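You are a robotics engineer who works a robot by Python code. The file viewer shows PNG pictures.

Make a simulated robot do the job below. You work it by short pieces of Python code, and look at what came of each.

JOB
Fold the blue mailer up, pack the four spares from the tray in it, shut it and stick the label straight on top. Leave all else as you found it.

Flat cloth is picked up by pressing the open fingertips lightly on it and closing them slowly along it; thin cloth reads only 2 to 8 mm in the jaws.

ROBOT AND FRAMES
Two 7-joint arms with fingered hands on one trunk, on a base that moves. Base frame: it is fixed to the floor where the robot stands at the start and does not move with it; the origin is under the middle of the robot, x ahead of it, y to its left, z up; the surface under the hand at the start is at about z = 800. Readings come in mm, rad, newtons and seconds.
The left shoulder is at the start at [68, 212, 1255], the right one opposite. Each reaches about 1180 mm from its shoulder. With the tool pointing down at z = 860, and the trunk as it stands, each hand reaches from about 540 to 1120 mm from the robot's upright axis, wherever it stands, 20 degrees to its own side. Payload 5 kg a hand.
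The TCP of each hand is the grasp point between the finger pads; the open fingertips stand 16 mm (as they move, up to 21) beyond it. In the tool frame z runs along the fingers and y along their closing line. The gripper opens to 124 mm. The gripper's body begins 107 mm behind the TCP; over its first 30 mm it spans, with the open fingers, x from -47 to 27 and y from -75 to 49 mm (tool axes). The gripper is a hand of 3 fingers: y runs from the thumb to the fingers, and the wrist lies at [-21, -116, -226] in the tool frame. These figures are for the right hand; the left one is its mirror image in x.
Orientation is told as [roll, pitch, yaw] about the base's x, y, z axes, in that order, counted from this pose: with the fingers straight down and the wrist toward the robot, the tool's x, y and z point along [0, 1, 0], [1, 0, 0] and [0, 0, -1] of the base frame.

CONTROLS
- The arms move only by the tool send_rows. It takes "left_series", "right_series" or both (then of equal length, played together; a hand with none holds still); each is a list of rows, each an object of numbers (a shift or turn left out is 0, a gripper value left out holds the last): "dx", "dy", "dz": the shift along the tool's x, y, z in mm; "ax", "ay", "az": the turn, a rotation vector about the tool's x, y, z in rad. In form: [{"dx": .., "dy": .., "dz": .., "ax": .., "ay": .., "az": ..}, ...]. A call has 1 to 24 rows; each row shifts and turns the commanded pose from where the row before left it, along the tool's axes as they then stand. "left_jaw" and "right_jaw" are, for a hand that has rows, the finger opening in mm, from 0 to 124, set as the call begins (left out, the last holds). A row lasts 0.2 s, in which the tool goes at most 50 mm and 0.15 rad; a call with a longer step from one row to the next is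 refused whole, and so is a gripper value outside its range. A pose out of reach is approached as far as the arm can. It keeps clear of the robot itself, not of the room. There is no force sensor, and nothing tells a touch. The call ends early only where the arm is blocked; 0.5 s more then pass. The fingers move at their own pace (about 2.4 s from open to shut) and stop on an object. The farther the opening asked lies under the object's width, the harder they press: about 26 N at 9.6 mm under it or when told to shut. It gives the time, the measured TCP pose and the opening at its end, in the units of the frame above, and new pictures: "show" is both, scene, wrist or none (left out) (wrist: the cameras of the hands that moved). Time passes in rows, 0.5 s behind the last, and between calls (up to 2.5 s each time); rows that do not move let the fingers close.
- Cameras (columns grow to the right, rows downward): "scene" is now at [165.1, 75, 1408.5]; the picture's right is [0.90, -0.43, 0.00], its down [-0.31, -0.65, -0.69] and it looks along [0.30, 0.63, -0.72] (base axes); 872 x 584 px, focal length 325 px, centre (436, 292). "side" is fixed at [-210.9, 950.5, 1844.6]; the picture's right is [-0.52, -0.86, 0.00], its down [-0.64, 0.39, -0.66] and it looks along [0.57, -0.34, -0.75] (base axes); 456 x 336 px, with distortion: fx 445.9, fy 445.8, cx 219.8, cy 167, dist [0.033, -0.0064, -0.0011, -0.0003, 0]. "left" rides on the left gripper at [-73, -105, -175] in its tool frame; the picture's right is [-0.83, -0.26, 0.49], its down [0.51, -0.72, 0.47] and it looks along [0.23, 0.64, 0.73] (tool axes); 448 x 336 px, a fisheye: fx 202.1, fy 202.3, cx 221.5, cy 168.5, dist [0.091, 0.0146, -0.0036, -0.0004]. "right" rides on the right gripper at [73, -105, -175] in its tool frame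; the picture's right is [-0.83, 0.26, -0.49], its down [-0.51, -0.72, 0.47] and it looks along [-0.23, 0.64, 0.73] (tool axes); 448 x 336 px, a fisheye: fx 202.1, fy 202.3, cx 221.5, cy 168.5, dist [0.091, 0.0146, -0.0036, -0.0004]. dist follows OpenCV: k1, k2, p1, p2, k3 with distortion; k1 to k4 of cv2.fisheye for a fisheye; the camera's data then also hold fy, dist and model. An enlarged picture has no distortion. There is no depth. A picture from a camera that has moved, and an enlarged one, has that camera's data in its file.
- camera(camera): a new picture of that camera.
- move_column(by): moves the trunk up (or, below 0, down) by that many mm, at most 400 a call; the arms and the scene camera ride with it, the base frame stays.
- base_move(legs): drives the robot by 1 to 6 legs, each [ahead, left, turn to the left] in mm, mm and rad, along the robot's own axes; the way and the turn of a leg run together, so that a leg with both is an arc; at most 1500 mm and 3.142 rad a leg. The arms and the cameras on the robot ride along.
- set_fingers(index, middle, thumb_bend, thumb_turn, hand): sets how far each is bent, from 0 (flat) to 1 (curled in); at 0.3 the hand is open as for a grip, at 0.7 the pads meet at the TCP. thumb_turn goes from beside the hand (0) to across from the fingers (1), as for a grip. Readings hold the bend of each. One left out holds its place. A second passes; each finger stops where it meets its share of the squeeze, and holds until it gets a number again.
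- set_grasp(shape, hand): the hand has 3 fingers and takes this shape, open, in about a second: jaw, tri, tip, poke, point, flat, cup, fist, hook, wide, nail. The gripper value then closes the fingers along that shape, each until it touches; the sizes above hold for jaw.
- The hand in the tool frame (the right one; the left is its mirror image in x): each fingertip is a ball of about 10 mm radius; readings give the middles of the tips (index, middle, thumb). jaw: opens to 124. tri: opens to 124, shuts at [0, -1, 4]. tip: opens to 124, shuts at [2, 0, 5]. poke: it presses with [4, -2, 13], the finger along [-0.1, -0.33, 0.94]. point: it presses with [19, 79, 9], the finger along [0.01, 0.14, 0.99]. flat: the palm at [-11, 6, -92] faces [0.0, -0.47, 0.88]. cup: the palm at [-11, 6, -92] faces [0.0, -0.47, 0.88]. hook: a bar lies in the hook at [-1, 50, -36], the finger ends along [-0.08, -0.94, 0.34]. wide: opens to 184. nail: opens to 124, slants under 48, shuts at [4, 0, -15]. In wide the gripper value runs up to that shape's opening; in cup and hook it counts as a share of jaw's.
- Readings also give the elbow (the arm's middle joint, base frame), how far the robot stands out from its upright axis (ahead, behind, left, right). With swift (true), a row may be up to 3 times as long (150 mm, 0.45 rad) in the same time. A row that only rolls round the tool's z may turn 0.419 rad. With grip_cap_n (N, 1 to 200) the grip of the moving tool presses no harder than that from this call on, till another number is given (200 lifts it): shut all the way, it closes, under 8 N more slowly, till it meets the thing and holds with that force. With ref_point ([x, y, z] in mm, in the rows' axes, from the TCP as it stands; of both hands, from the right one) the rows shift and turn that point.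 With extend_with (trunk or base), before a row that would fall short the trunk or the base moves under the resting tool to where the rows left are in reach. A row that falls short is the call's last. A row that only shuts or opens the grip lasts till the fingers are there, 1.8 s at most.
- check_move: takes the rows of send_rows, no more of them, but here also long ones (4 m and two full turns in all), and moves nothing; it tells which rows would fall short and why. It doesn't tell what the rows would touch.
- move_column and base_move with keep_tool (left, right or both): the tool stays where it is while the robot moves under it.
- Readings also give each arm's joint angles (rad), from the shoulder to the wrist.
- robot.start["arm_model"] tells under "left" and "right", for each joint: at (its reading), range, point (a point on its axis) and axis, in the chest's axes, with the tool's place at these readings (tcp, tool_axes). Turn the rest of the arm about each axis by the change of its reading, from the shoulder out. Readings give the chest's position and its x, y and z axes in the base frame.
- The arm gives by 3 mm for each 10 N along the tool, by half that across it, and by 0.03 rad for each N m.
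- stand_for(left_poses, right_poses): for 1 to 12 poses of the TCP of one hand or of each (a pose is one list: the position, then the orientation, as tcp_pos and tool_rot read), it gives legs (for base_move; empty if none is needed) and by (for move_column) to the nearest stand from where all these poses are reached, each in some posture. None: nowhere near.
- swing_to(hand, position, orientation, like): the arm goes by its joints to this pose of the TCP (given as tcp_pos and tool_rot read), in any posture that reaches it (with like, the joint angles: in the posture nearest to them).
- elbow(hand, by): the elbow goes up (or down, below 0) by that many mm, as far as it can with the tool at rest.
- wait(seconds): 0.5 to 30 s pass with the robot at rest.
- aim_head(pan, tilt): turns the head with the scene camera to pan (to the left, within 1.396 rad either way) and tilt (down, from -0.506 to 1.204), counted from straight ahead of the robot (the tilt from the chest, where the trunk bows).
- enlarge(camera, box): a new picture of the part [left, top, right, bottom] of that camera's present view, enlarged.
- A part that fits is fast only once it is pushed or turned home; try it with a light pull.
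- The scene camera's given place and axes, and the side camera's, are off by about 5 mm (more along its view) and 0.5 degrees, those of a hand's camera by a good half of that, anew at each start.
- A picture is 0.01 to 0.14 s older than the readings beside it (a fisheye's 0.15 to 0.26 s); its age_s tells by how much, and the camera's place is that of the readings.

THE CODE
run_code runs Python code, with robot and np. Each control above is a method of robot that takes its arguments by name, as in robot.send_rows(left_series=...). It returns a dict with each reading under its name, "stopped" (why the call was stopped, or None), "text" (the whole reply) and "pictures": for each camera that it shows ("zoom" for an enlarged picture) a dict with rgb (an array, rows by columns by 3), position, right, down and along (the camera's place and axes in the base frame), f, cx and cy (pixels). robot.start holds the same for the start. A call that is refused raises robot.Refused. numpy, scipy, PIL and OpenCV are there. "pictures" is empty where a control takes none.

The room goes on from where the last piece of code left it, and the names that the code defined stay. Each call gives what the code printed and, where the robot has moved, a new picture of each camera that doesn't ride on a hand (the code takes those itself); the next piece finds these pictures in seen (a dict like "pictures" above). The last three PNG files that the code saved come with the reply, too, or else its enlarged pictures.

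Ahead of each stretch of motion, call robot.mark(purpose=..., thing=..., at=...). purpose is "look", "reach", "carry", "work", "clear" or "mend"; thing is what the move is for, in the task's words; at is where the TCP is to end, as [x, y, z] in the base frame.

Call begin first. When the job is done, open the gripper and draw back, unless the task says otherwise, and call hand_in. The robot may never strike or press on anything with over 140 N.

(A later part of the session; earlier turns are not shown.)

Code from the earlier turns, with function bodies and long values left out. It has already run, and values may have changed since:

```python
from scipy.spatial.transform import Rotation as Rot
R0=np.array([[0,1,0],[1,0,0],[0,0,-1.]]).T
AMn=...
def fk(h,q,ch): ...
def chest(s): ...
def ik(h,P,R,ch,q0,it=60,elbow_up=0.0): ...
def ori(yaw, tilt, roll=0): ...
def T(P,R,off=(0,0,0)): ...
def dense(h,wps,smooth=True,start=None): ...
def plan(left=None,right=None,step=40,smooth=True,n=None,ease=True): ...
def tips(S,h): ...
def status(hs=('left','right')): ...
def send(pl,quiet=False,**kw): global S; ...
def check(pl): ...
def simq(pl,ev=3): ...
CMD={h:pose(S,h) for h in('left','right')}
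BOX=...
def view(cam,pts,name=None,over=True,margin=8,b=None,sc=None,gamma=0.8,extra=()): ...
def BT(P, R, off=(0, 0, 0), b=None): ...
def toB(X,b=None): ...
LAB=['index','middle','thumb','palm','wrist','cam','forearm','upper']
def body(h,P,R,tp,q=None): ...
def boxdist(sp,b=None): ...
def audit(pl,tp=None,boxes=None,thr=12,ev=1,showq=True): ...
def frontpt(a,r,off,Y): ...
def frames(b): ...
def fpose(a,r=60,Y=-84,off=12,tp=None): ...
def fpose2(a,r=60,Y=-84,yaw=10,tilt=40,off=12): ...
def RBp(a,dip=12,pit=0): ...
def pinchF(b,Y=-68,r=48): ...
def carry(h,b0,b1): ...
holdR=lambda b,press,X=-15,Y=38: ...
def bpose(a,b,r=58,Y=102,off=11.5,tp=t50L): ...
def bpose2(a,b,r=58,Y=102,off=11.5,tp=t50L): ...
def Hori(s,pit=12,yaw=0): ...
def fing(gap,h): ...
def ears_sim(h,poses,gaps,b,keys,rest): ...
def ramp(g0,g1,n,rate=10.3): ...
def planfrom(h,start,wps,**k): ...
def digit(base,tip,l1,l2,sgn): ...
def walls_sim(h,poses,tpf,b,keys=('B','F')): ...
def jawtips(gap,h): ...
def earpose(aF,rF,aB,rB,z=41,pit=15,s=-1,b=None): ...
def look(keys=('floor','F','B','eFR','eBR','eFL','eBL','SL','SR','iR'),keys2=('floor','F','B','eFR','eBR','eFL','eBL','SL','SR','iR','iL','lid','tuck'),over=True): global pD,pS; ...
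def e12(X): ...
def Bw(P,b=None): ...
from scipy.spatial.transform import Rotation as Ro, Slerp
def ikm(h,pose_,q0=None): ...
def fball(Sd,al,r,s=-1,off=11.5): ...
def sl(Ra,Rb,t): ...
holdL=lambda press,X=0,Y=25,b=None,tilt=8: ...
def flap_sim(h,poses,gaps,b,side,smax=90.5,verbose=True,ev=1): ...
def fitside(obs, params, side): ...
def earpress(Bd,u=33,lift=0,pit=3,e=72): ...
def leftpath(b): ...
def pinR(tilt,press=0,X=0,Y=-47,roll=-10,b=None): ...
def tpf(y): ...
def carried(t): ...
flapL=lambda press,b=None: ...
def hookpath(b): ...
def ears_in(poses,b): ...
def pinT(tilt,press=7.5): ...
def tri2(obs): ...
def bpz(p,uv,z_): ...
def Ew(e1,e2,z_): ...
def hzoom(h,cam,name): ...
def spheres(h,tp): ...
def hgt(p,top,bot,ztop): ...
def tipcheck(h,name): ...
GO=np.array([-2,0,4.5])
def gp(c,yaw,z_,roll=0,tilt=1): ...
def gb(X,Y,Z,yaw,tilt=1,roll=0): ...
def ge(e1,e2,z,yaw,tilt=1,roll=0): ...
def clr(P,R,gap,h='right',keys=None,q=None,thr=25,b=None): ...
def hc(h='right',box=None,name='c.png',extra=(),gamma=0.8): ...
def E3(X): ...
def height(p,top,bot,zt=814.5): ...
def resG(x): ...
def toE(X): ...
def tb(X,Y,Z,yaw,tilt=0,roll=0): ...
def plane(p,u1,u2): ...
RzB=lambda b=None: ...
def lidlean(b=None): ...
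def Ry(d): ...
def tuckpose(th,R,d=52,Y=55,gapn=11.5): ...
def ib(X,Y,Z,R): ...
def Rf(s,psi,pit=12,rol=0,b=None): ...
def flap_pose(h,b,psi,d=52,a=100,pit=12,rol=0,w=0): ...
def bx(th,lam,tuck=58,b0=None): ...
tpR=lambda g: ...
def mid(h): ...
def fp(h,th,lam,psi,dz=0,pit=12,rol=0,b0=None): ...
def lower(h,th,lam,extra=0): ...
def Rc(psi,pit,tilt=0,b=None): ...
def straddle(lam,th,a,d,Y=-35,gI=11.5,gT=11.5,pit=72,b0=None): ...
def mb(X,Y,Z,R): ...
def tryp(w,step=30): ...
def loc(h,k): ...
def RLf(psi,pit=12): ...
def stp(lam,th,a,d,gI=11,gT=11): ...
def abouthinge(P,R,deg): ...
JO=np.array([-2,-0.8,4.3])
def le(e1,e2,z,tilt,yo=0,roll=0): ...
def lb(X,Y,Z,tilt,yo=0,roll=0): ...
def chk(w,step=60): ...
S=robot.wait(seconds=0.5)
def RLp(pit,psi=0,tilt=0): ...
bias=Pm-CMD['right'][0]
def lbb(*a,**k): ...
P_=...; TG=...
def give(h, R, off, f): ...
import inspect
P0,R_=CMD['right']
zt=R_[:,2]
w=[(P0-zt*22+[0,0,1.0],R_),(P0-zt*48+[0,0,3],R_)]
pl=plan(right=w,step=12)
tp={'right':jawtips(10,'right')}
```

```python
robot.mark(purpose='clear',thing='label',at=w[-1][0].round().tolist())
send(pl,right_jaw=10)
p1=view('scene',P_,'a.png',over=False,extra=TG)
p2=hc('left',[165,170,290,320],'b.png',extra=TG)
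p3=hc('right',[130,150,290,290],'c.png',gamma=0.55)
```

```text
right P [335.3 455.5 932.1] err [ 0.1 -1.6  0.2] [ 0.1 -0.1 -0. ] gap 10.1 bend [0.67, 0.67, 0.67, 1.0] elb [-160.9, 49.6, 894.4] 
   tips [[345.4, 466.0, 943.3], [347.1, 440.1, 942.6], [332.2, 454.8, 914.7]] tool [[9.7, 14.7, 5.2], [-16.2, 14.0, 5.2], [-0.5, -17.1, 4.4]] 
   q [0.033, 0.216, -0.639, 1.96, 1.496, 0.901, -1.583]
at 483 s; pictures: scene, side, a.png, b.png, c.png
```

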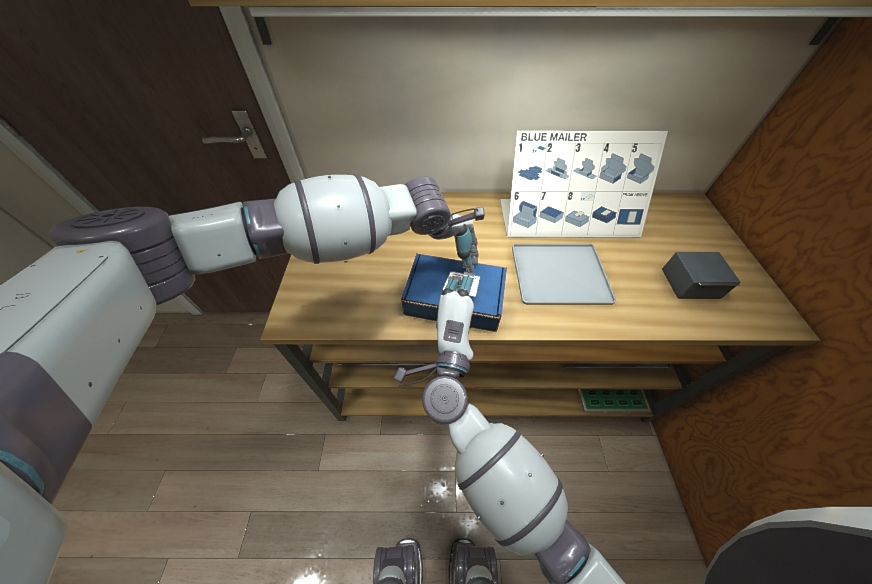

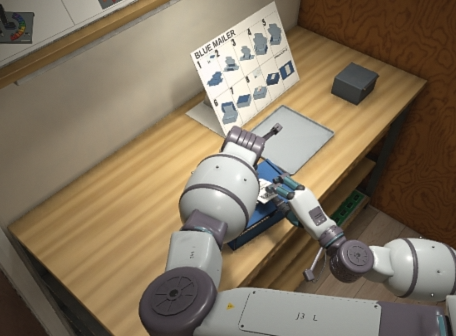

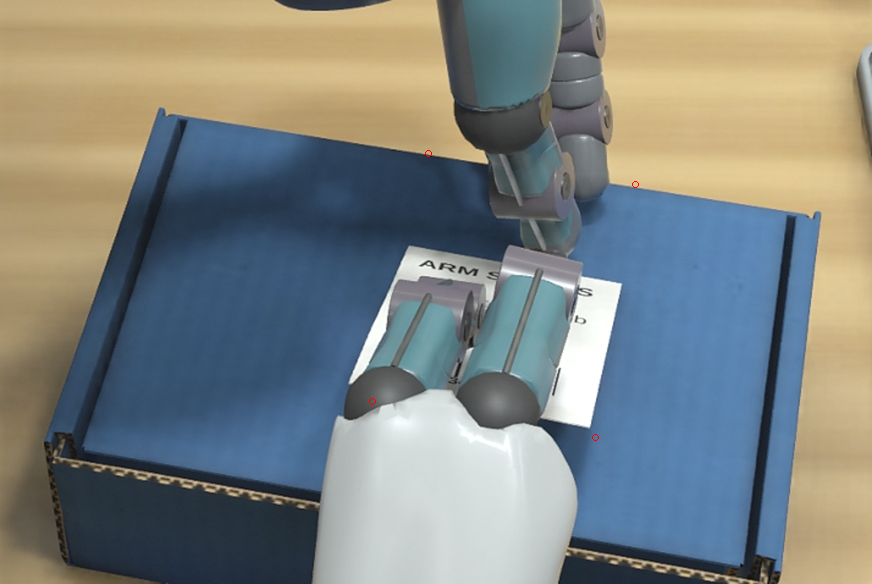

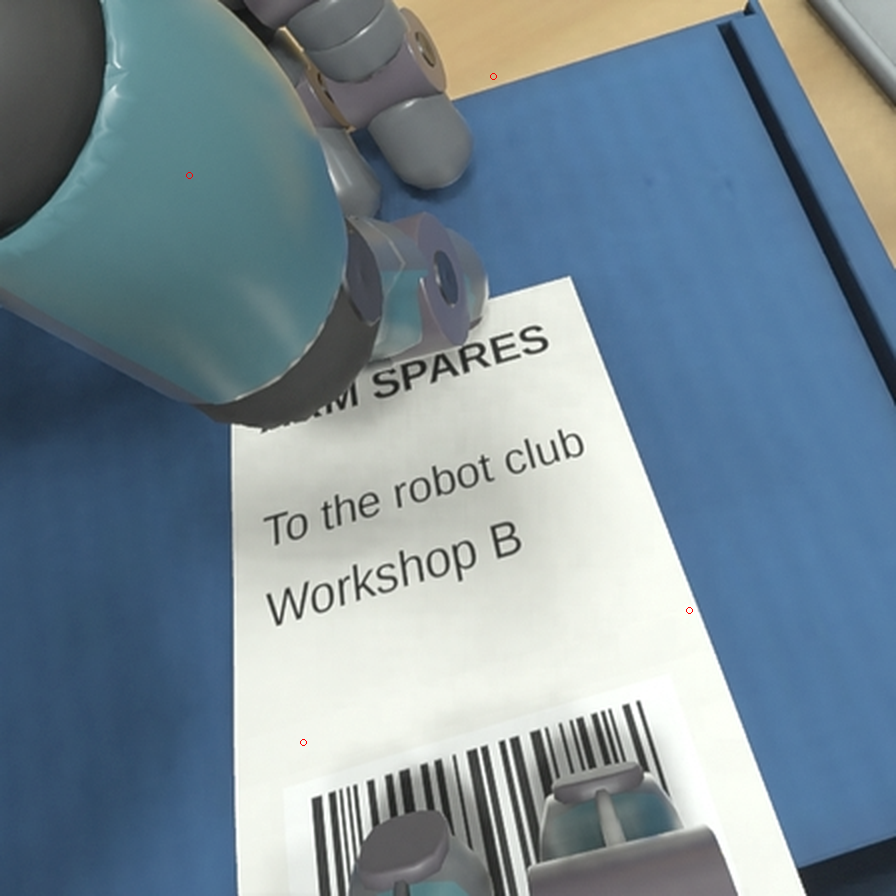

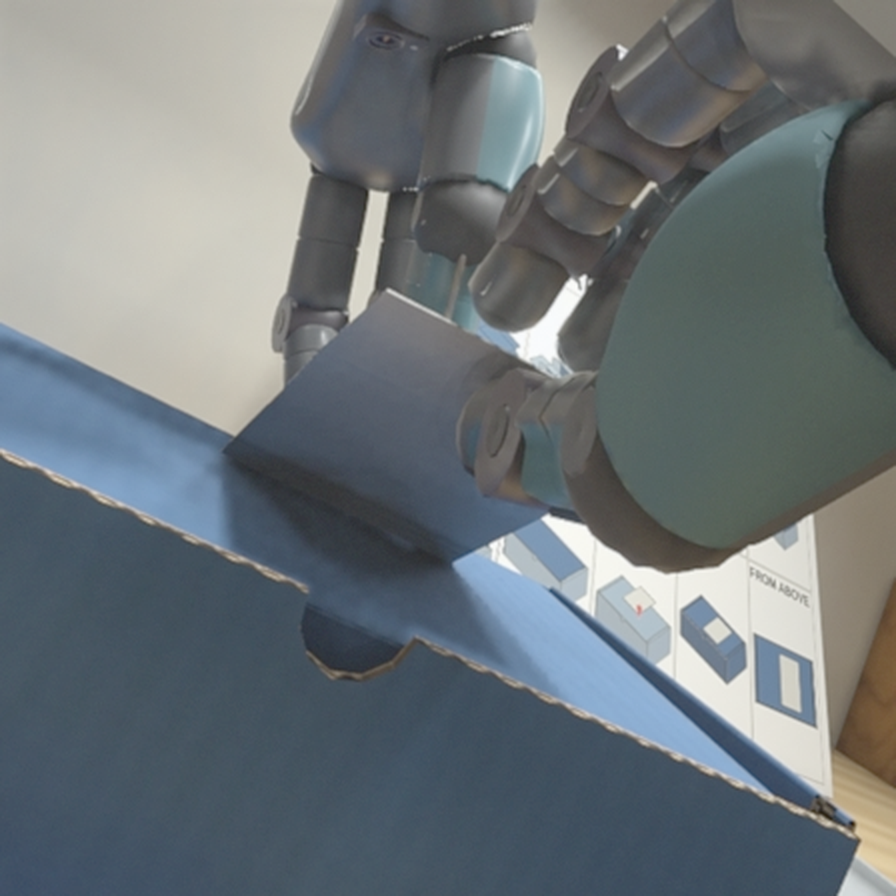

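```python
status()
p3=hc('right',[185,170,255,245],'c.png',gamma=0.5)
tt=tips(S,'right')
p4=view('side',[tt[0]+[0,0,20],tt[1],tt[2]-[20,0,30],Bw([20,20,77]),Bw([20,-60,77])],'b.png',over=False,margin=10)
p2=hc('left',[165,200,315,336],'a.png')
```

```text
left P [446.1 457.  900.2] err [ 1.7 -0.6  6. ] [ 0.  -0.5  0.1] gap 8.6 bend [0.68, 0.67, 0.68, 1.0] elb [53.4, 850.5, 1202.7] 
   tips [[459.7, 447.8, 895.8], [455.7, 471.0, 887.5], [431.4, 454.0, 899.7]] tool [[-9.5, 13.1, 5.4], [15.5, 13.5, 5.2], [0.0, -14.5, 3.7]] 
   q [1.367, 0.489, -1.562, 1.628, 0.956, -0.934, 1.223]
right P [335.3 455.5 932.1] err [ 0.1 -1.6  0.2] [ 0.1 -0.1 -0. ] gap 10.1 bend [0.67, 0.67, 0.67, 1.0] elb [-160.9, 49.6, 894.4] 
   tips [[345.4, 466.0, 943.3], [347.1, 440.1, 942.6], [332.2, 454.8, 914.7]] tool [[9.7, 14.7, 5.2], [-16.2, 14.0, 5.2], [-0.5, -17.1, 4.4]] 
   q [0.033, 0.216, -0.639, 1.96, 1.496, 0.901, -1.583]
at 483 s; pictures: c.png, b.png, a.png
```

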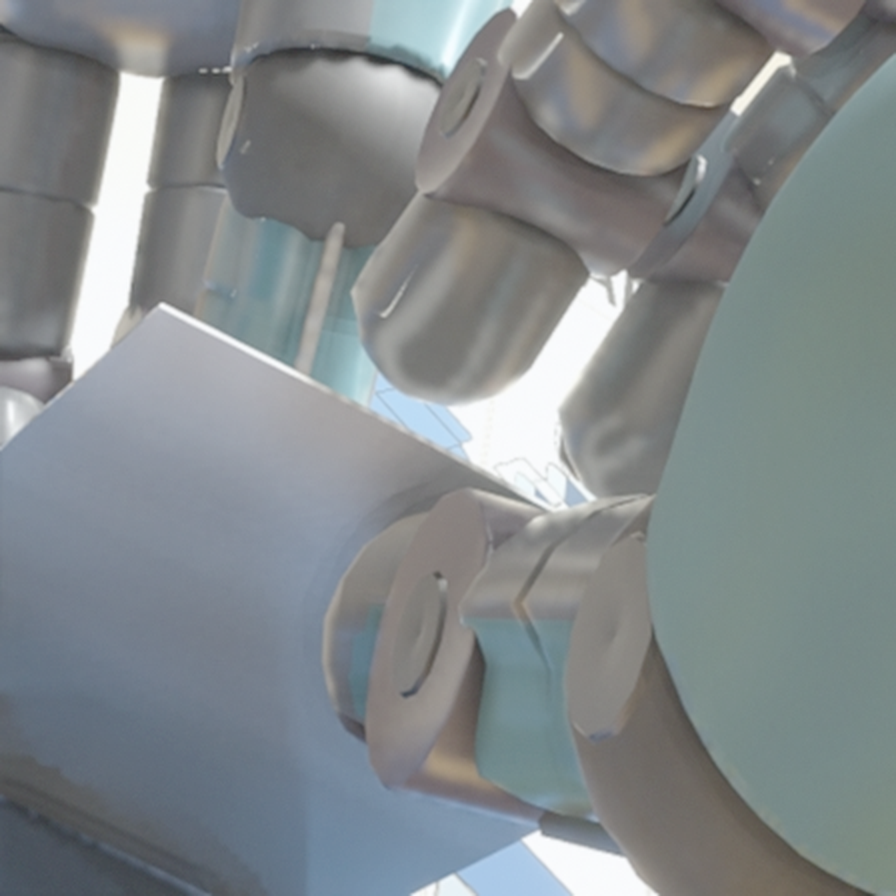

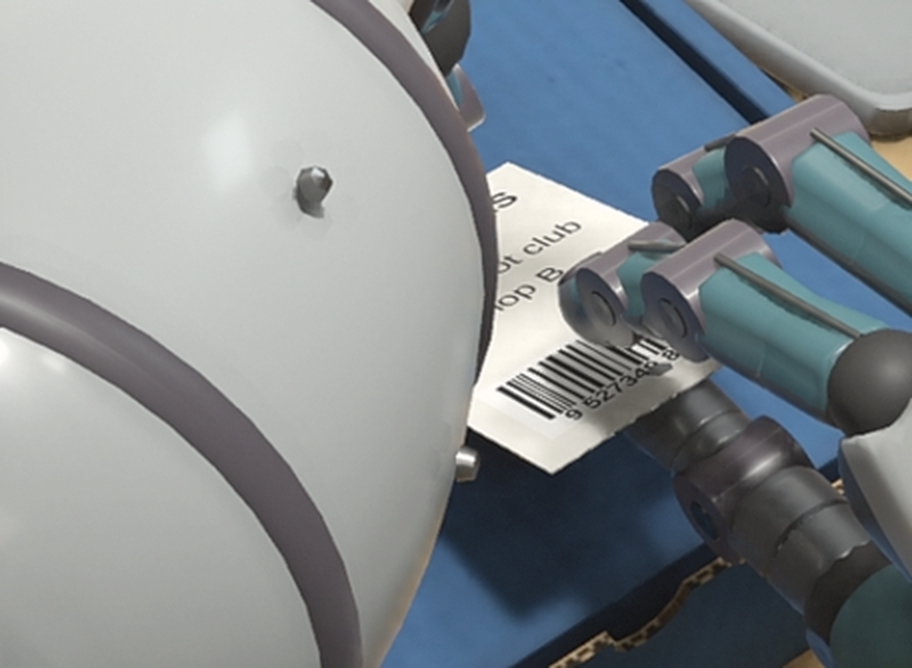

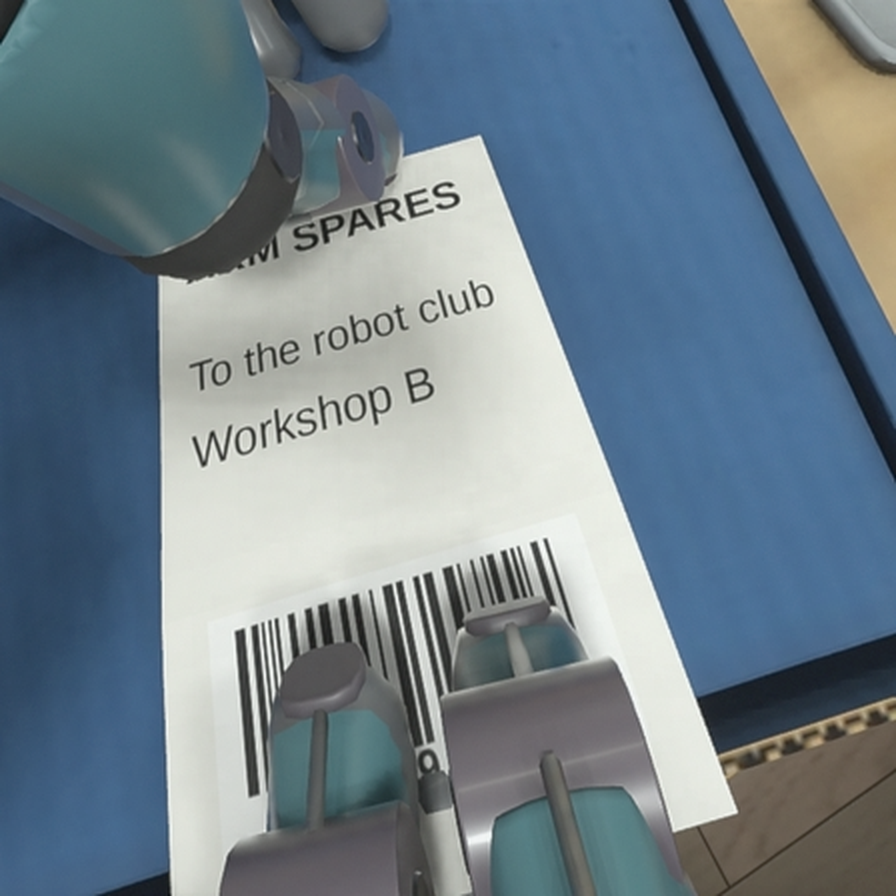

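```python
FR,e1=tri2([(p4,(505,164)),(p2,(481,136)),(p1,(622,284))]); NR,e2=tri2([(p2,(737,813)),(p1,(590,427))]); NL,e3=tri2([(p4,(553,473)),(p3,(161,305))])
p5=hc('right',[130,150,290,290],None,gamma=0.55)
FL,e4=tri2([(p5,(222,450)),(p1,(409,246))])
for n_,X,e in(('FR',FR,e1),('FL',FL,e4),('NL',NL,e3),('NR',NR,e2)): print(n_,toB(X).round(1),round(e,1))
print(np.linalg.norm(FR-NR),np.linalg.norm(FL-NL),np.linalg.norm(FL-FR),np.linalg.norm(NL-NR))
# box shift: same features before / after in the scene picture
old={'BL':(168,72),'BR':(819,168),'lidBL':(193,82),'lidBR':(797,172),'lidFL':(97,404),'lidFR':(745,510)}
new={'BL':(161,110),'BR':(818,213),'lidBL':(185,121),'lidBR':(795,216),'lidFL':(85,451),'lidFR':(742,564)}
for k in old:
    z=877.8 if 'B' in k else 875.8
    print(k,toB(bpz(p1,old[k],z)).round(1),toB(bpz(p1,new[k],z)).round(1))
print(toB(tips(S,'right')).round(1))
```

```text
FR [  9.8 -57.1  78.1] 1.4
FL [15.7 19.6 74.8] 0.7
NL [-88.1  23.1 126.8] 1.7
NR [-92.3 -53.8 130.1] 0.3
114.54568339600638 116.136870683507 76.98047814033144 77.12429045699729
BL [ 80.2 122.3  77.3] [ 60.5 120.4  77.3]
BR [  79.5 -121.6   77.3] [  57.5 -122.8   77.3]
lidBL [ 76.9 111.9  77.3] [ 56.8 110.4  77.3]
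lidBR [  75.9 -113.9   77.3] [  54.5 -114.8   77.3]
lidFL [-74.9 110.6  75.3] [-94.6 109.7  75.3]
lidFR [ -75.1 -108.5   75.3] [ -96.3 -109.3   75.3]
[[-68.2  -7.5 142.8]
 [-69.5 -33.4 142.1]
 [-82.7 -17.1 114.2]]
at 483 s; pictures: 1128_zoom.png
```

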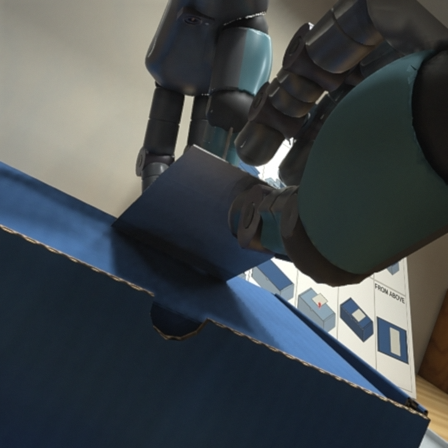

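```python
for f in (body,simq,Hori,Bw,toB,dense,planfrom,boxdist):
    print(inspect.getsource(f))
print(AMn['left']['rg'].round(2).tolist(),AMn['right']['rg'].round(2).tolist())
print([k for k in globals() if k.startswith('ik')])
BOX_old=dict(BOX); print(BOX)
c=Bw([-20.8,-1.1,0]); BOX['x'],BOX['y'],BOX['yaw']=float(c[0]),float(c[1]),6.2
TG=[Bw(x) for x in ([58.5,19,77.3],[58.5,-57,77.3],[-55.5,-57,75.3],[-55.5,19,75.3])]
for k in old:
    z=877.8 if 'B' in k else 875.8
    print(k,toB(bpz(p1,new[k],z)).round(1))
print('FL',toB(bpz(p1,(409,246),877.3)).round(1),'FR',toB(bpz(p1,(622,284),877.3)).round(1),toB(bpz(p2,(481,136),877.3)).round(1))
print(toB(tips(S,'right')).round(1),toB(tips(S,'left')).round(1))
```

```text
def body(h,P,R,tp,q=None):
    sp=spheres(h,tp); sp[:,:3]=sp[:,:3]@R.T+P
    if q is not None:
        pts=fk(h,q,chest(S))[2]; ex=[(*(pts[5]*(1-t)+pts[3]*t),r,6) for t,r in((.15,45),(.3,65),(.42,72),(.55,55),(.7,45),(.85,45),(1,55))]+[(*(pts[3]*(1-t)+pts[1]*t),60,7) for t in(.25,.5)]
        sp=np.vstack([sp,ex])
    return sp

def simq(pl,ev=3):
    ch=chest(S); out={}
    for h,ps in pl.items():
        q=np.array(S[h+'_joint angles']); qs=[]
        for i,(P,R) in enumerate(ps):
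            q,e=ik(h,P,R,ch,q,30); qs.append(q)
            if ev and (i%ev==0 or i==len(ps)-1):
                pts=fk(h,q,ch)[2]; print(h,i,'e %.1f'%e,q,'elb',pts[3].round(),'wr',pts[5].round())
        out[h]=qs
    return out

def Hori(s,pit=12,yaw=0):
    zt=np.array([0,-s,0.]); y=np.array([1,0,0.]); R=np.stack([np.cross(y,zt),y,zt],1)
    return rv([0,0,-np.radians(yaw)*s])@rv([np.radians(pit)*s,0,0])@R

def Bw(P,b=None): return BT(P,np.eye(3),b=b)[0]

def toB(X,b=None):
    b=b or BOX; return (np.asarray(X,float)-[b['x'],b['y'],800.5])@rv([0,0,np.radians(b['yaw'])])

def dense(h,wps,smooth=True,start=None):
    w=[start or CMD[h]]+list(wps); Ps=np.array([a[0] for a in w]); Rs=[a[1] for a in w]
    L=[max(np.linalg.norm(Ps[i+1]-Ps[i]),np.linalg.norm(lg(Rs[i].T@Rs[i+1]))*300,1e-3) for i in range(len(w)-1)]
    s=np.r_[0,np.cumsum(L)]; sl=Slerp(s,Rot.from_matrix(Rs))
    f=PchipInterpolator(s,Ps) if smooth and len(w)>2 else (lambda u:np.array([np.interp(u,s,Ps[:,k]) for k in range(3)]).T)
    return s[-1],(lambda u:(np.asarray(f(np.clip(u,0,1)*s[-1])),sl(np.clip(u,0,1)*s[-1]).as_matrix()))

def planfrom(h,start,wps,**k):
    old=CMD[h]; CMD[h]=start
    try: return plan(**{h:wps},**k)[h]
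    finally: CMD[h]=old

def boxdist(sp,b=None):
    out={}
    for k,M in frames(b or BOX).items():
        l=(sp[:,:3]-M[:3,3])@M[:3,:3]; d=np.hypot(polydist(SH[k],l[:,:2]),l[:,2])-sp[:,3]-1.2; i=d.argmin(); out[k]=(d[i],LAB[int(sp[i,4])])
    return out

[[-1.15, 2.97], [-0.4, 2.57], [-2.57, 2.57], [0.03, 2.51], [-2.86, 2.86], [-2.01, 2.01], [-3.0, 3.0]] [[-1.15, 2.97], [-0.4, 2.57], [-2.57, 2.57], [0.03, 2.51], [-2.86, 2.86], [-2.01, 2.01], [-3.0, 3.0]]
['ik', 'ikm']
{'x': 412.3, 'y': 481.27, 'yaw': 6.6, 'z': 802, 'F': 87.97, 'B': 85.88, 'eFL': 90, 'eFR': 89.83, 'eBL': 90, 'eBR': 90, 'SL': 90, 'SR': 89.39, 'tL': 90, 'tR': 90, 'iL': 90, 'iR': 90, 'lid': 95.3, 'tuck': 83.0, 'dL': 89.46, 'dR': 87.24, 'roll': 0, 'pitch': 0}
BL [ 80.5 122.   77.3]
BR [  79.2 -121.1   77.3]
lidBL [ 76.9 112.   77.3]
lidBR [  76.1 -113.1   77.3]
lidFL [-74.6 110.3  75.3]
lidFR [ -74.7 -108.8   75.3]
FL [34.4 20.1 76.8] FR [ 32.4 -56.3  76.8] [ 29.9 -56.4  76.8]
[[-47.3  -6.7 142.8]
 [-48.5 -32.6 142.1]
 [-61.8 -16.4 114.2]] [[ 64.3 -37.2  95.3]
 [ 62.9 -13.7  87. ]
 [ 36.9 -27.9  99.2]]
at 483 s; pictures: none, as the robot has not moved
```

```python
TH=np.array([-0.5,-17.1,4.4]); tpR=np.array(S['right_fingertips']); tpL=np.array([[-9.3,13.2,5.3],[15.5,13.0,5.0],[0,-14.5,3.7]])
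def thp(X,Y,Z,tilt,yo=-0.4,roll=0): return BT([X,Y,Z],ori(yo,tilt,roll),TH)
ch=chest(S); qR=np.array(S['right_joint angles']); RB=[]
for a in [(-40.5,-20,97,58),(-42,-20,94,40),(-45,-20,92,20),(-55,-20,92,5),(-35,-20,92,-5)]:
    P,R=thp(*a); qR,e=ik('right',P,R,ch,qR,60); RB.append(body('right',P,R,tpR,qR)); print(a,'e',round(e,1),qR,fk('right',qR,ch)[2][3].round())
def dist(A,B):
    D=np.linalg.norm(A[:,None,:3]-B[None,:,:3],axis=2)-A[:,None,3]-B[None,:,3]; i,j=np.unravel_index(D.argmin(),D.shape); return D.min(),LAB[int(A[i,4])][:3]+'/'+LAB[int(B[j,4])][:3]
q0=np.array(S['left_joint angles']); rg=AMn['left']['rg']
print('now',np.degrees(Rot.from_matrix((RzB().T@CMD['left'][1])@R0.T).as_euler('YXZ'[::-1])).round(1))
for yaw in (0,-30,-60,-90):
  for tilt in (-15,0,10):
    for roll in (-30,-15,0,15):
        R=ori(yaw,tilt,roll); Rw=RzB()@R; z=(tpL@Rw.T)[:,2]; k=int(z.argmin())
        P,Rw=BT([39.5,-19,86],R,tpL[k]); q=q0.copy()
        for u in np.linspace(0.2,1,5):
            Ru=Slerp([0,1],Rot.from_matrix([CMD['left'][1],Rw]))(u).as_matrix(); q,e=ik('left',CMD['left'][0]*(1-u)+P*u,Ru,ch,q,40)
        B=body('left',P,Rw,tpL,q); mg=np.minimum(q-rg[:,0],rg[:,1]-q).min()
        lever=np.linalg.norm((Rw@(tpL[k]-[21,-116,-226]))[:2])
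        print(yaw,tilt,roll,'tip',k,(z-z.min()).round(),'e%.0f mg%.2f lev%.0f'%(e,mg,lever),' '.join('%.0f %s'%dist(B,b) for b in RB))
```

```text
(-40.5, -20, 97, 58) e 0.0 [ 0.04  0.2  -0.57  1.97  1.71  0.82 -1.73] [-158.   58.  894.]
(-42, -20, 94, 40) e 0.0 [ 0.08  0.14 -0.51  2.08  2.24  0.95 -2.21] [-147.   87.  889.]
(-45, -20, 92, 20) e 0.0 [ 0.2   0.1  -0.45  2.11  2.64  1.28 -2.5 ] [-97. 124. 889.]
(-55, -20, 92, 5) e 0.0 [ 0.3   0.06 -0.4   2.08  2.84  1.55 -2.6 ] [-57. 154. 895.]
(-35, -20, 92, -5) e 0.0 [ 0.36 -0.13 -0.21  1.97  2.83  1.65 -2.83] [-54. 244. 907.]
now [  4.7 -19.5  12.7]
0 -15 -30 tip 1 [12.  0. 15.] e0 mg0.89 lev148 12 thu/ind 8 thu/ind -3 thu/ind -11 thu/ind -18 thu/ind
0 -15 -15 tip 1 [ 6.  0. 12.] e0 mg0.87 lev97 14 thu/mid 8 thu/mid -5 thu/mid -11 thu/ind -34 thu/pal
0 -15 0 tip 0 [0. 0. 9.] e0 mg0.80 lev72 11 thu/ind 7 thu/ind -5 thu/ind -13 thu/ind -33 thu/pal
0 -15 15 tip 0 [ 0.  7. 11.] e0 mg0.58 lev75 13 thu/ind 3 thu/mid -13 thu/mid -18 thu/mid -33 thu/pal
0 0 -30 tip 1 [12.  0.  9.] e0 mg0.74 lev176 -2 thu/ind -9 thu/ind -22 thu/ind -25 thu/ind -31 cam/wri
0 0 -15 tip 1 [6. 0. 5.] e0 mg0.72 lev144 0 thu/ind -9 thu/mid -20 thu/ind -31 thu/pal -44 cam/wri
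0 0 0 tip 0 [0. 0. 2.] e0 mg0.73 lev133 -3 thu/ind -10 thu/ind -23 thu/ind -30 thu/pal -46 wri/wri
0 0 15 tip 0 [0. 7. 4.] e0 mg0.61 lev133 -4 thu/mid -14 thu/mid -28 thu/mid -30 wri/wri -75 wri/wri
0 10 -30 tip 1 [12.  0.  5.] e0 mg0.67 lev199 -16 thu/ind -22 thu/ind -24 thu/ind -33 cam/wri -32 wri/cam
0 10 -15 tip 1 [6. 0. 1.] e0 mg0.66 lev177 -11 thu/mid -16 wri/pal -28 thu/pal -43 cam/wri -50 wri/cam
0 10 0 tip 2 [3. 3. 0.] e0 mg0.73 lev141 8 thu/ind -11 wri/ind -23 wri/pal -34 wri/wri -57 wri/cam
0 10 15 tip 2 [1. 7. 0.] e0 mg0.64 lev144 6 thu/mid -11 wri/mid -24 wri/pal -49 wri/wri -81 wri/wri
-30 -15 -30 tip 1 [12.  0. 15.] e0 mg0.86 lev148 17 thu/ind 10 thu/ind 6 thu/ind 8 thu/ind -16 thu/ind
-30 -15 -15 tip 1 [ 6.  0. 12.] e0 mg0.84 lev97 13 thu/ind 7 thu/ind 1 thu/ind -8 thu/ind -29 thu/pal
-30 -15 0 tip 0 [0. 0. 9.] e0 mg0.81 lev72 21 thu/ind 17 thu/ind 5 thu/ind -5 thu/ind -33 thu/pal
-30 -15 15 tip 0 [ 0.  7. 11.] e0 mg0.74 lev75 14 thu/ind 9 thu/mid -6 thu/ind -17 thu/mid -31 thu/pal
-30 0 -30 tip 1 [12.  0.  9.] e0 mg0.96 lev176 10 thu/ind 4 thu/ind 1 thu/ind 1 thu/ind -16 thu/ind
-30 0 -15 tip 1 [6. 0. 5.] e0 mg0.85 lev144 3 thu/ind -1 thu/ind -11 thu/ind -16 thu/ind -20 thu/ind
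-30 0 0 tip 0 [0. 0. 2.] e0 mg0.79 lev133 12 thu/ind 7 thu/ind -7 thu/ind -25 cam/wri -31 cam/wri
-30 0 15 tip 0 [0. 7. 4.] e0 mg0.73 lev133 -0 thu/ind -7 thu/ind -27 cam/wri -46 cam/wri -38 wri/wri
-30 10 -30 tip 1 [12.  0.  5.] e0 mg0.87 lev199 5 thu/ind -1 thu/ind -3 thu/ind -2 thu/ind -25 cam/cam
-30 10 -15 tip 1 [6. 0. 1.] e0 mg0.77 lev177 -4 thu/ind -7 thu/ind -13 thu/ind -14 thu/ind -27 pal/pal
-30 10 0 tip 2 [3. 3. 0.] e0 mg0.78 lev141 10 thu/ind 4 cam/pal -17 cam/pal -37 cam/wri -34 wri/cam
-30 10 15 tip 2 [1. 7. 0.] e0 mg0.73 lev144 -2 cam/pal -14 cam/pal -32 cam/pal -35 cam/wri -58 wri/cam
-60 -15 -30 tip 1 [12.  0. 15.] e0 mg0.69 lev148 27 thu/ind 18 thu/ind 13 thu/ind 18 ind/mid -6 ind/mid
-60 -15 -15 tip 1 [ 6.  0. 12.] e0 mg0.76 lev97 22 thu/ind 14 thu/ind 10 thu/ind 7 thu/ind -20 thu/ind
-60 -15 0 tip 0 [0. 0. 9.] e0 mg0.79 lev72 37 thu/ind 32 thu/ind 22 thu/ind 6 thu/ind -23 thu/pal
-60 -15 15 tip 0 [ 0.  7. 11.] e0 mg0.73 lev75 24 thu/ind 17 thu/ind -1 thu/ind -26 cam/wri -33 cam/wri
-60 0 -30 tip 1 [12.  0.  9.] e0 mg0.82 lev176 25 thu/ind 17 thu/ind 10 thu/ind 16 thu/ind -8 ind/mid
-60 0 -15 tip 1 [6. 0. 5.] e0 mg0.89 lev144 20 thu/ind 13 thu/ind 9 thu/ind 7 thu/ind -16 ind/mid
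-60 0 0 tip 0 [0. 0. 2.] e0 mg0.86 lev133 35 thu/ind 31 thu/ind 17 thu/ind 6 thu/ind -17 pal/pal
-60 0 15 tip 0 [0. 7. 4.] e0 mg0.72 lev133 21 cam/pal 12 pal/ind -14 thu/ind -21 thu/pal -34 pal/pal
-60 10 -30 tip 1 [12.  0.  5.] e0 mg0.86 lev199 25 thu/ind 16 thu/ind 10 thu/ind 15 thu/ind -8 ind/mid
-60 10 -15 tip 1 [6. 0. 1.] e0 mg0.95 lev177 19 thu/ind 13 thu/ind 8 thu/ind 6 pal/ind -21 pal/pal
-60 10 0 tip 2 [3. 3. 0.] e0 mg0.82 lev141 24 thu/ind 21 thu/ind 7 thu/ind -6 thu/ind -22 pal/pal
-60 10 15 tip 2 [1. 7. 0.] e0 mg0.70 lev144 6 cam/pal 1 cam/pal -21 pal/pal -30 thu/ind -40 pal/pal
-90 -15 -30 tip 1 [12.  0. 15.] e0 mg0.40 lev148 29 ind/ind 19 ind/ind 14 ind/ind 14 ind/mid -15 ind/mid
-90 -15 -15 tip 1 [ 6.  0. 12.] e0 mg0.65 lev97 23 ind/mid 16 ind/mid 11 ind/mid 5 ind/mid -18 ind/mid
-90 -15 0 tip 0 [0. 0. 9.] e0 mg0.72 lev72 39 ind/mid 34 ind/mid 24 ind/mid 12 pal/mid -17 pal/pal
-90 -15 15 tip 0 [ 0.  7. 11.] e0 mg0.76 lev75 28 ind/mid 17 pal/mid -5 pal/mid -16 pal/pal -34 pal/pal
-90 0 -30 tip 1 [12.  0.  9.] e0 mg0.49 lev176 29 ind/ind 19 ind/ind 14 ind/ind 14 ind/mid -13 ind/mid
-90 0 -15 tip 1 [6. 0. 5.] e0 mg0.73 lev144 24 ind/mid 18 ind/mid 10 ind/mid 4 ind/mid -21 pal/pal
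-90 0 0 tip 0 [0. 0. 2.] e0 mg0.80 lev133 39 ind/mid 34 ind/mid 19 ind/mid 9 pal/mid -24 pal/pal
-90 0 15 tip 0 [0. 7. 4.] e0 mg0.88 lev133 26 ind/mid 12 pal/mid -5 pal/mid -16 pal/mid -30 pal/pal
-90 10 -30 tip 1 [12.  0.  5.] e0 mg0.55 lev199 29 ind/ind 19 ind/ind 14 ind/ind 16 ind/mid -9 ind/mid
-90 10 -15 tip 1 [6. 0. 1.] e0 mg0.77 lev177 25 ind/ind 17 ind/ind 11 ind/mid 6 ind/mid -20 ind/mid
-90 10 0 tip 2 [3. 3. 0.] e0 mg0.82 lev141 32 ind/mid 28 ind/mid 15 ind/mid 3 pal/mid -24 pal/pal
-90 10 15 tip 2 [1. 7. 0.] e0 mg0.91 lev144 21 ind/mid 8 pal/mid -14 pal/ind -26 pal/pal -34 pal/pal
at 483 s; pictures: none, as the robot has not moved
```

```python
LM=(tpL[0]+tpL[1])/2
def lp(X,Y,Z,yaw=-90,tilt=-10,roll=0,off=LM): return BT([X,Y,Z],ori(yaw,tilt,roll),off)
Pl,Rl=CMD['left']; endL=lp(38,-19,101)
def mid(Ra,Rb,u): return Slerp([0,1],Rot.from_matrix([Ra,Rb]))(u).as_matrix()
wl=[(Pl+[0,0,14],Rl),T(Bw([56,-22,116]),mid(Rl,endL[1],0.35),LM),T(Bw([44,-20,112]),mid(Rl,endL[1],0.8),LM),endL]
pL=planfrom('left',CMD['left'],wl,step=34)
eR=thp(-39,-20.2,97,59); eR=(eR[0]-np.array([0,-1.6,0.2]),eR[1])
pR=planfrom('right',CMD['right'],[eR],n=len(pL)-4)
pl={'left':pL,'right':[CMD['right']]*4+pR}
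audit(pl,{'left':tpL},thr=8); check(pl)
for P,R in pL[::2]: print(toB(tpL@R.T+P).round().tolist())
```

```text
12 hands 39 index/middle
13 hands 32 index/middle
14 hands 27 index/middle
15 hands 25 index/middle
left q end [ 1.46  0.38 -1.6   1.4   1.68 -1.06 -0.85] min margin 0.78 j 2 elb [  95.  815. 1236.]
right q end [ 0.05  0.21 -0.59  1.96  1.68  0.83 -1.7 ] min margin 0.55 j 4 elb [-153.   55.  894.]
16 rows: every row is in reach
left fingertips at the last pose, as now bent (base frame): [[420.0, 462.0, 901.0], [445.0, 464.0, 901.0], [426.0, 490.0, 907.0]]
right fingertips at the last pose, as now bent (base frame): [[371.0, 466.0, 924.0], [374.0, 441.0, 924.0], [355.0, 455.0, 897.0]]
[[63.0, -36.0, 103.0], [61.0, -13.0, 95.0], [35.0, -27.0, 107.0]]
[[59.0, -36.0, 114.0], [62.0, -13.0, 107.0], [34.0, -22.0, 117.0]]
[[53.0, -34.0, 118.0], [62.0, -12.0, 112.0], [32.0, -14.0, 121.0]]
[[47.0, -32.0, 118.0], [62.0, -12.0, 114.0], [31.0, -7.0, 122.0]]
[[41.0, -29.0, 117.0], [60.0, -13.0, 114.0], [31.0, -2.0, 120.0]]
[[36.0, -26.0, 115.0], [58.0, -15.0, 112.0], [32.0, 3.0, 119.0]]
[[30.0, -23.0, 111.0], [54.0, -17.0, 110.0], [33.0, 6.0, 116.0]]
[[26.0, -20.0, 102.0], [51.0, -19.0, 103.0], [35.0, 8.0, 109.0]]
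at 483 s; pictures: scene, side
```

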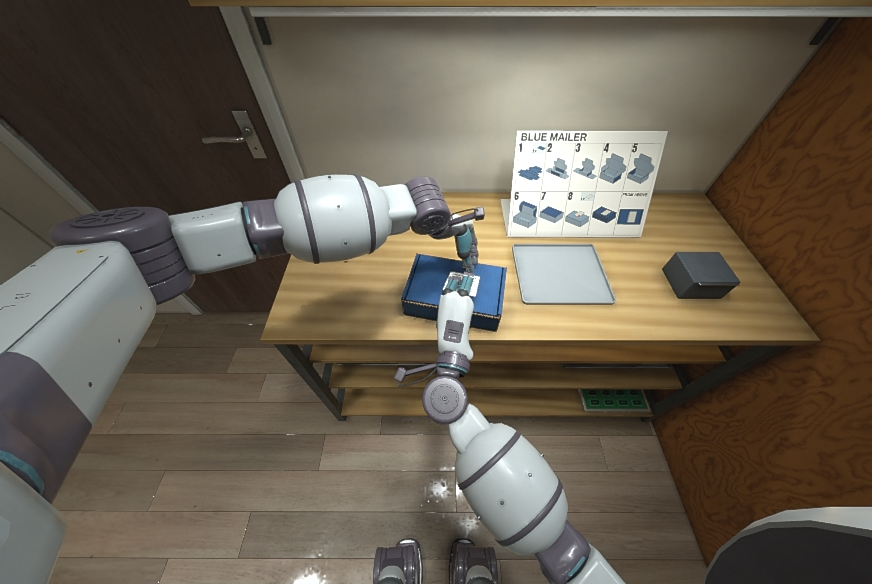

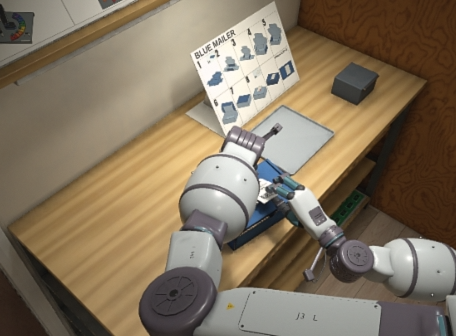

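```python
wl[-1]=lp(38,-19,103)
pL=planfrom('left',CMD['left'],wl,step=34); pR=planfrom('right',CMD['right'],[eR],n=len(pL)-4)
pl={'left':pL,'right':[CMD['right']]*4+pR}
robot.mark(purpose='mend',thing='label',at=eR[0].round().tolist())
send(pl)
print(toB(tips(S,'right')).round(1),toB(tips(S,'left')).round(1))
P_=[Bw([x,y,z]) for x in(-85,85) for y in(-125,125) for z in(40,80)]
p1=view('scene',P_,'a.png',over=False,extra=TG)
p2=hc('left',None,'b.png',extra=TG)
p3=hc('right',[130,150,290,290],'c.png',gamma=0.55)
```

```text
left P [427.5 474.1 910.1] err [ 0.3 -0.5 -0.7] [0.1 0.  0.3] gap 8.6 bend [0.68, 0.67, 0.67, 1.0] elb [94.2, 814.6, 1231.1] 
   tips [[419.4, 461.2, 902.5], [444.3, 463.5, 902.6], [425.8, 488.9, 909.0]] tool [[-9.5, 13.1, 5.4], [15.5, 13.5, 5.2], [0.0, -14.5, 3.7]] 
   q [1.459, 0.386, -1.588, 1.407, 1.672, -1.068, -0.843]
right P [361.6 455.  913.7] err [ 1.5 -1.1 -0.5] [-0.1 -0.1 -0.1] gap 12.7 bend [0.67, 0.67, 0.65, 1.0] elb [-151.7, 56.1, 894.9] 
   tips [[372.6, 465.9, 923.6], [374.8, 440.1, 923.1], [356.0, 455.8, 898.1]] tool [[9.7, 14.7, 5.2], [-16.2, 14.0, 5.2], [1.4, -16.2, 3.3]] 
   q [0.049, 0.204, -0.585, 1.957, 1.674, 0.831, -1.698]
[[-20.4  -9.8 123.1]
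 [-20.9 -35.7 122.6]
 [-37.9 -18.   97.6]] [[ 25.7 -19.5 102. ]
 [ 50.7 -19.8 102.1]
 [ 35.1   7.4 108.5]]
at 487 s; pictures: scene, side, a.png, b.png, c.png
```

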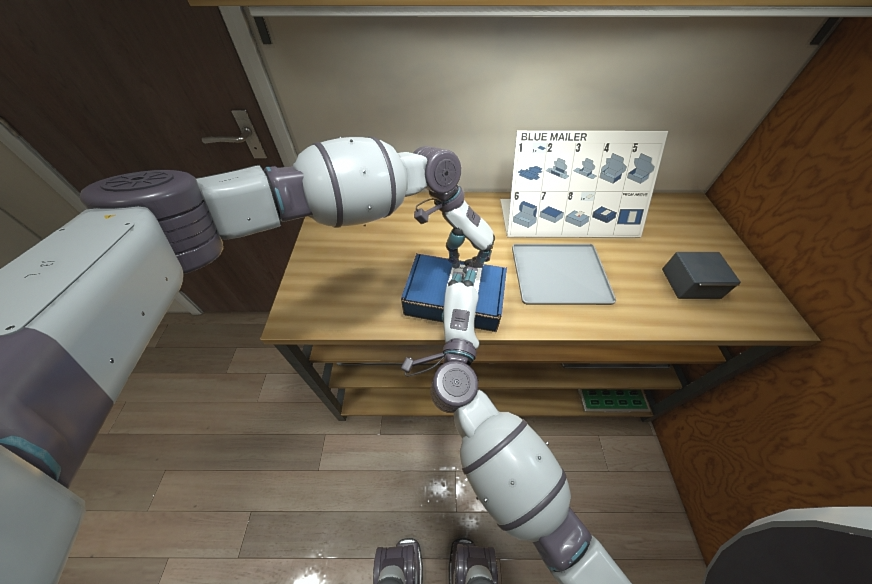

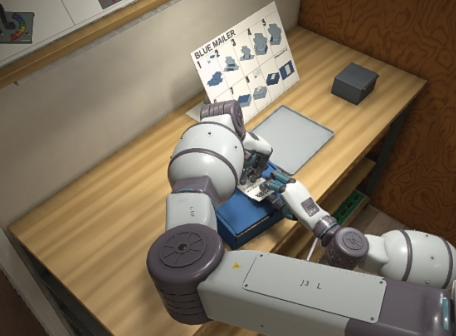

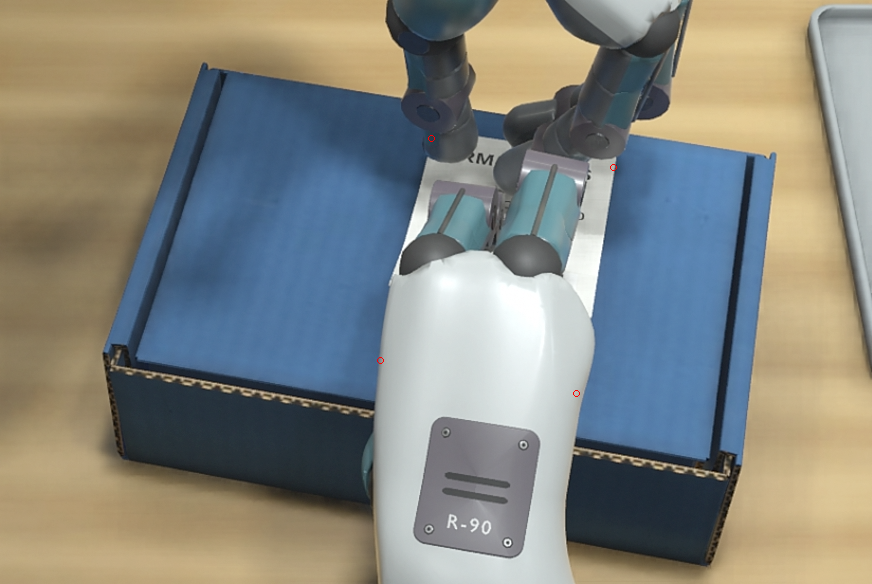

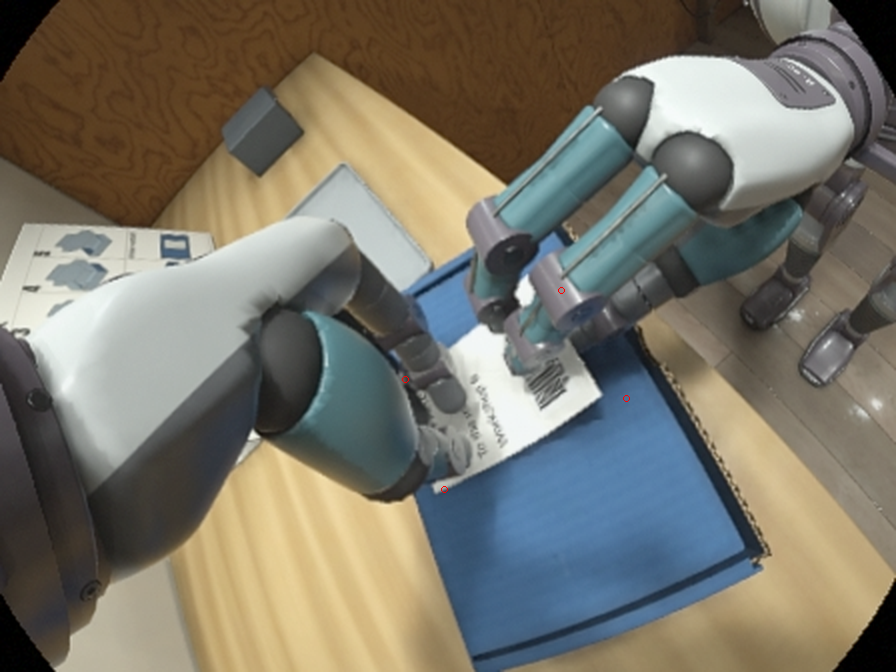

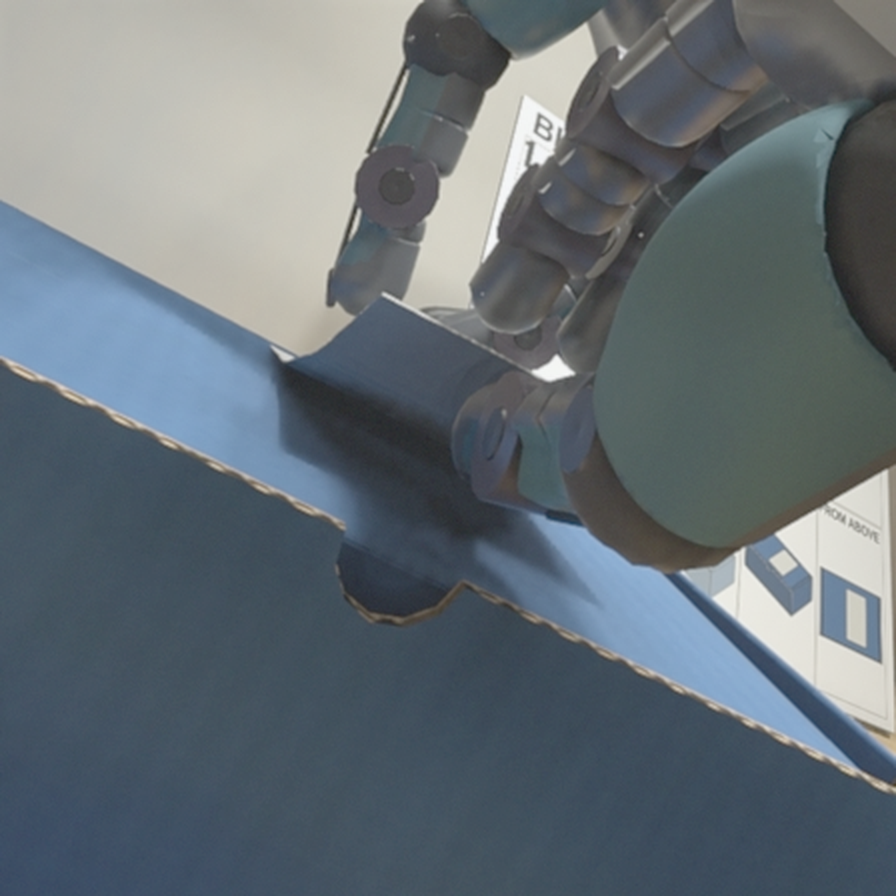

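```python
p1=view('scene',[Bw([x,y,z]) for x in(-30,80) for y in(-75,40) for z in(77,90)],'a.png',over=False,extra=TG,margin=3)
p2=hc('left',[190,130,330,270],'b.png',extra=TG)
p4=view('side',[Bw([x,y,z]) for x in(-80,80) for y in(-75,60) for z in(77,100)],'c.png',over=False,extra=TG,margin=3)
```

```text
at 487 s; pictures: a.png, b.png, c.png
```

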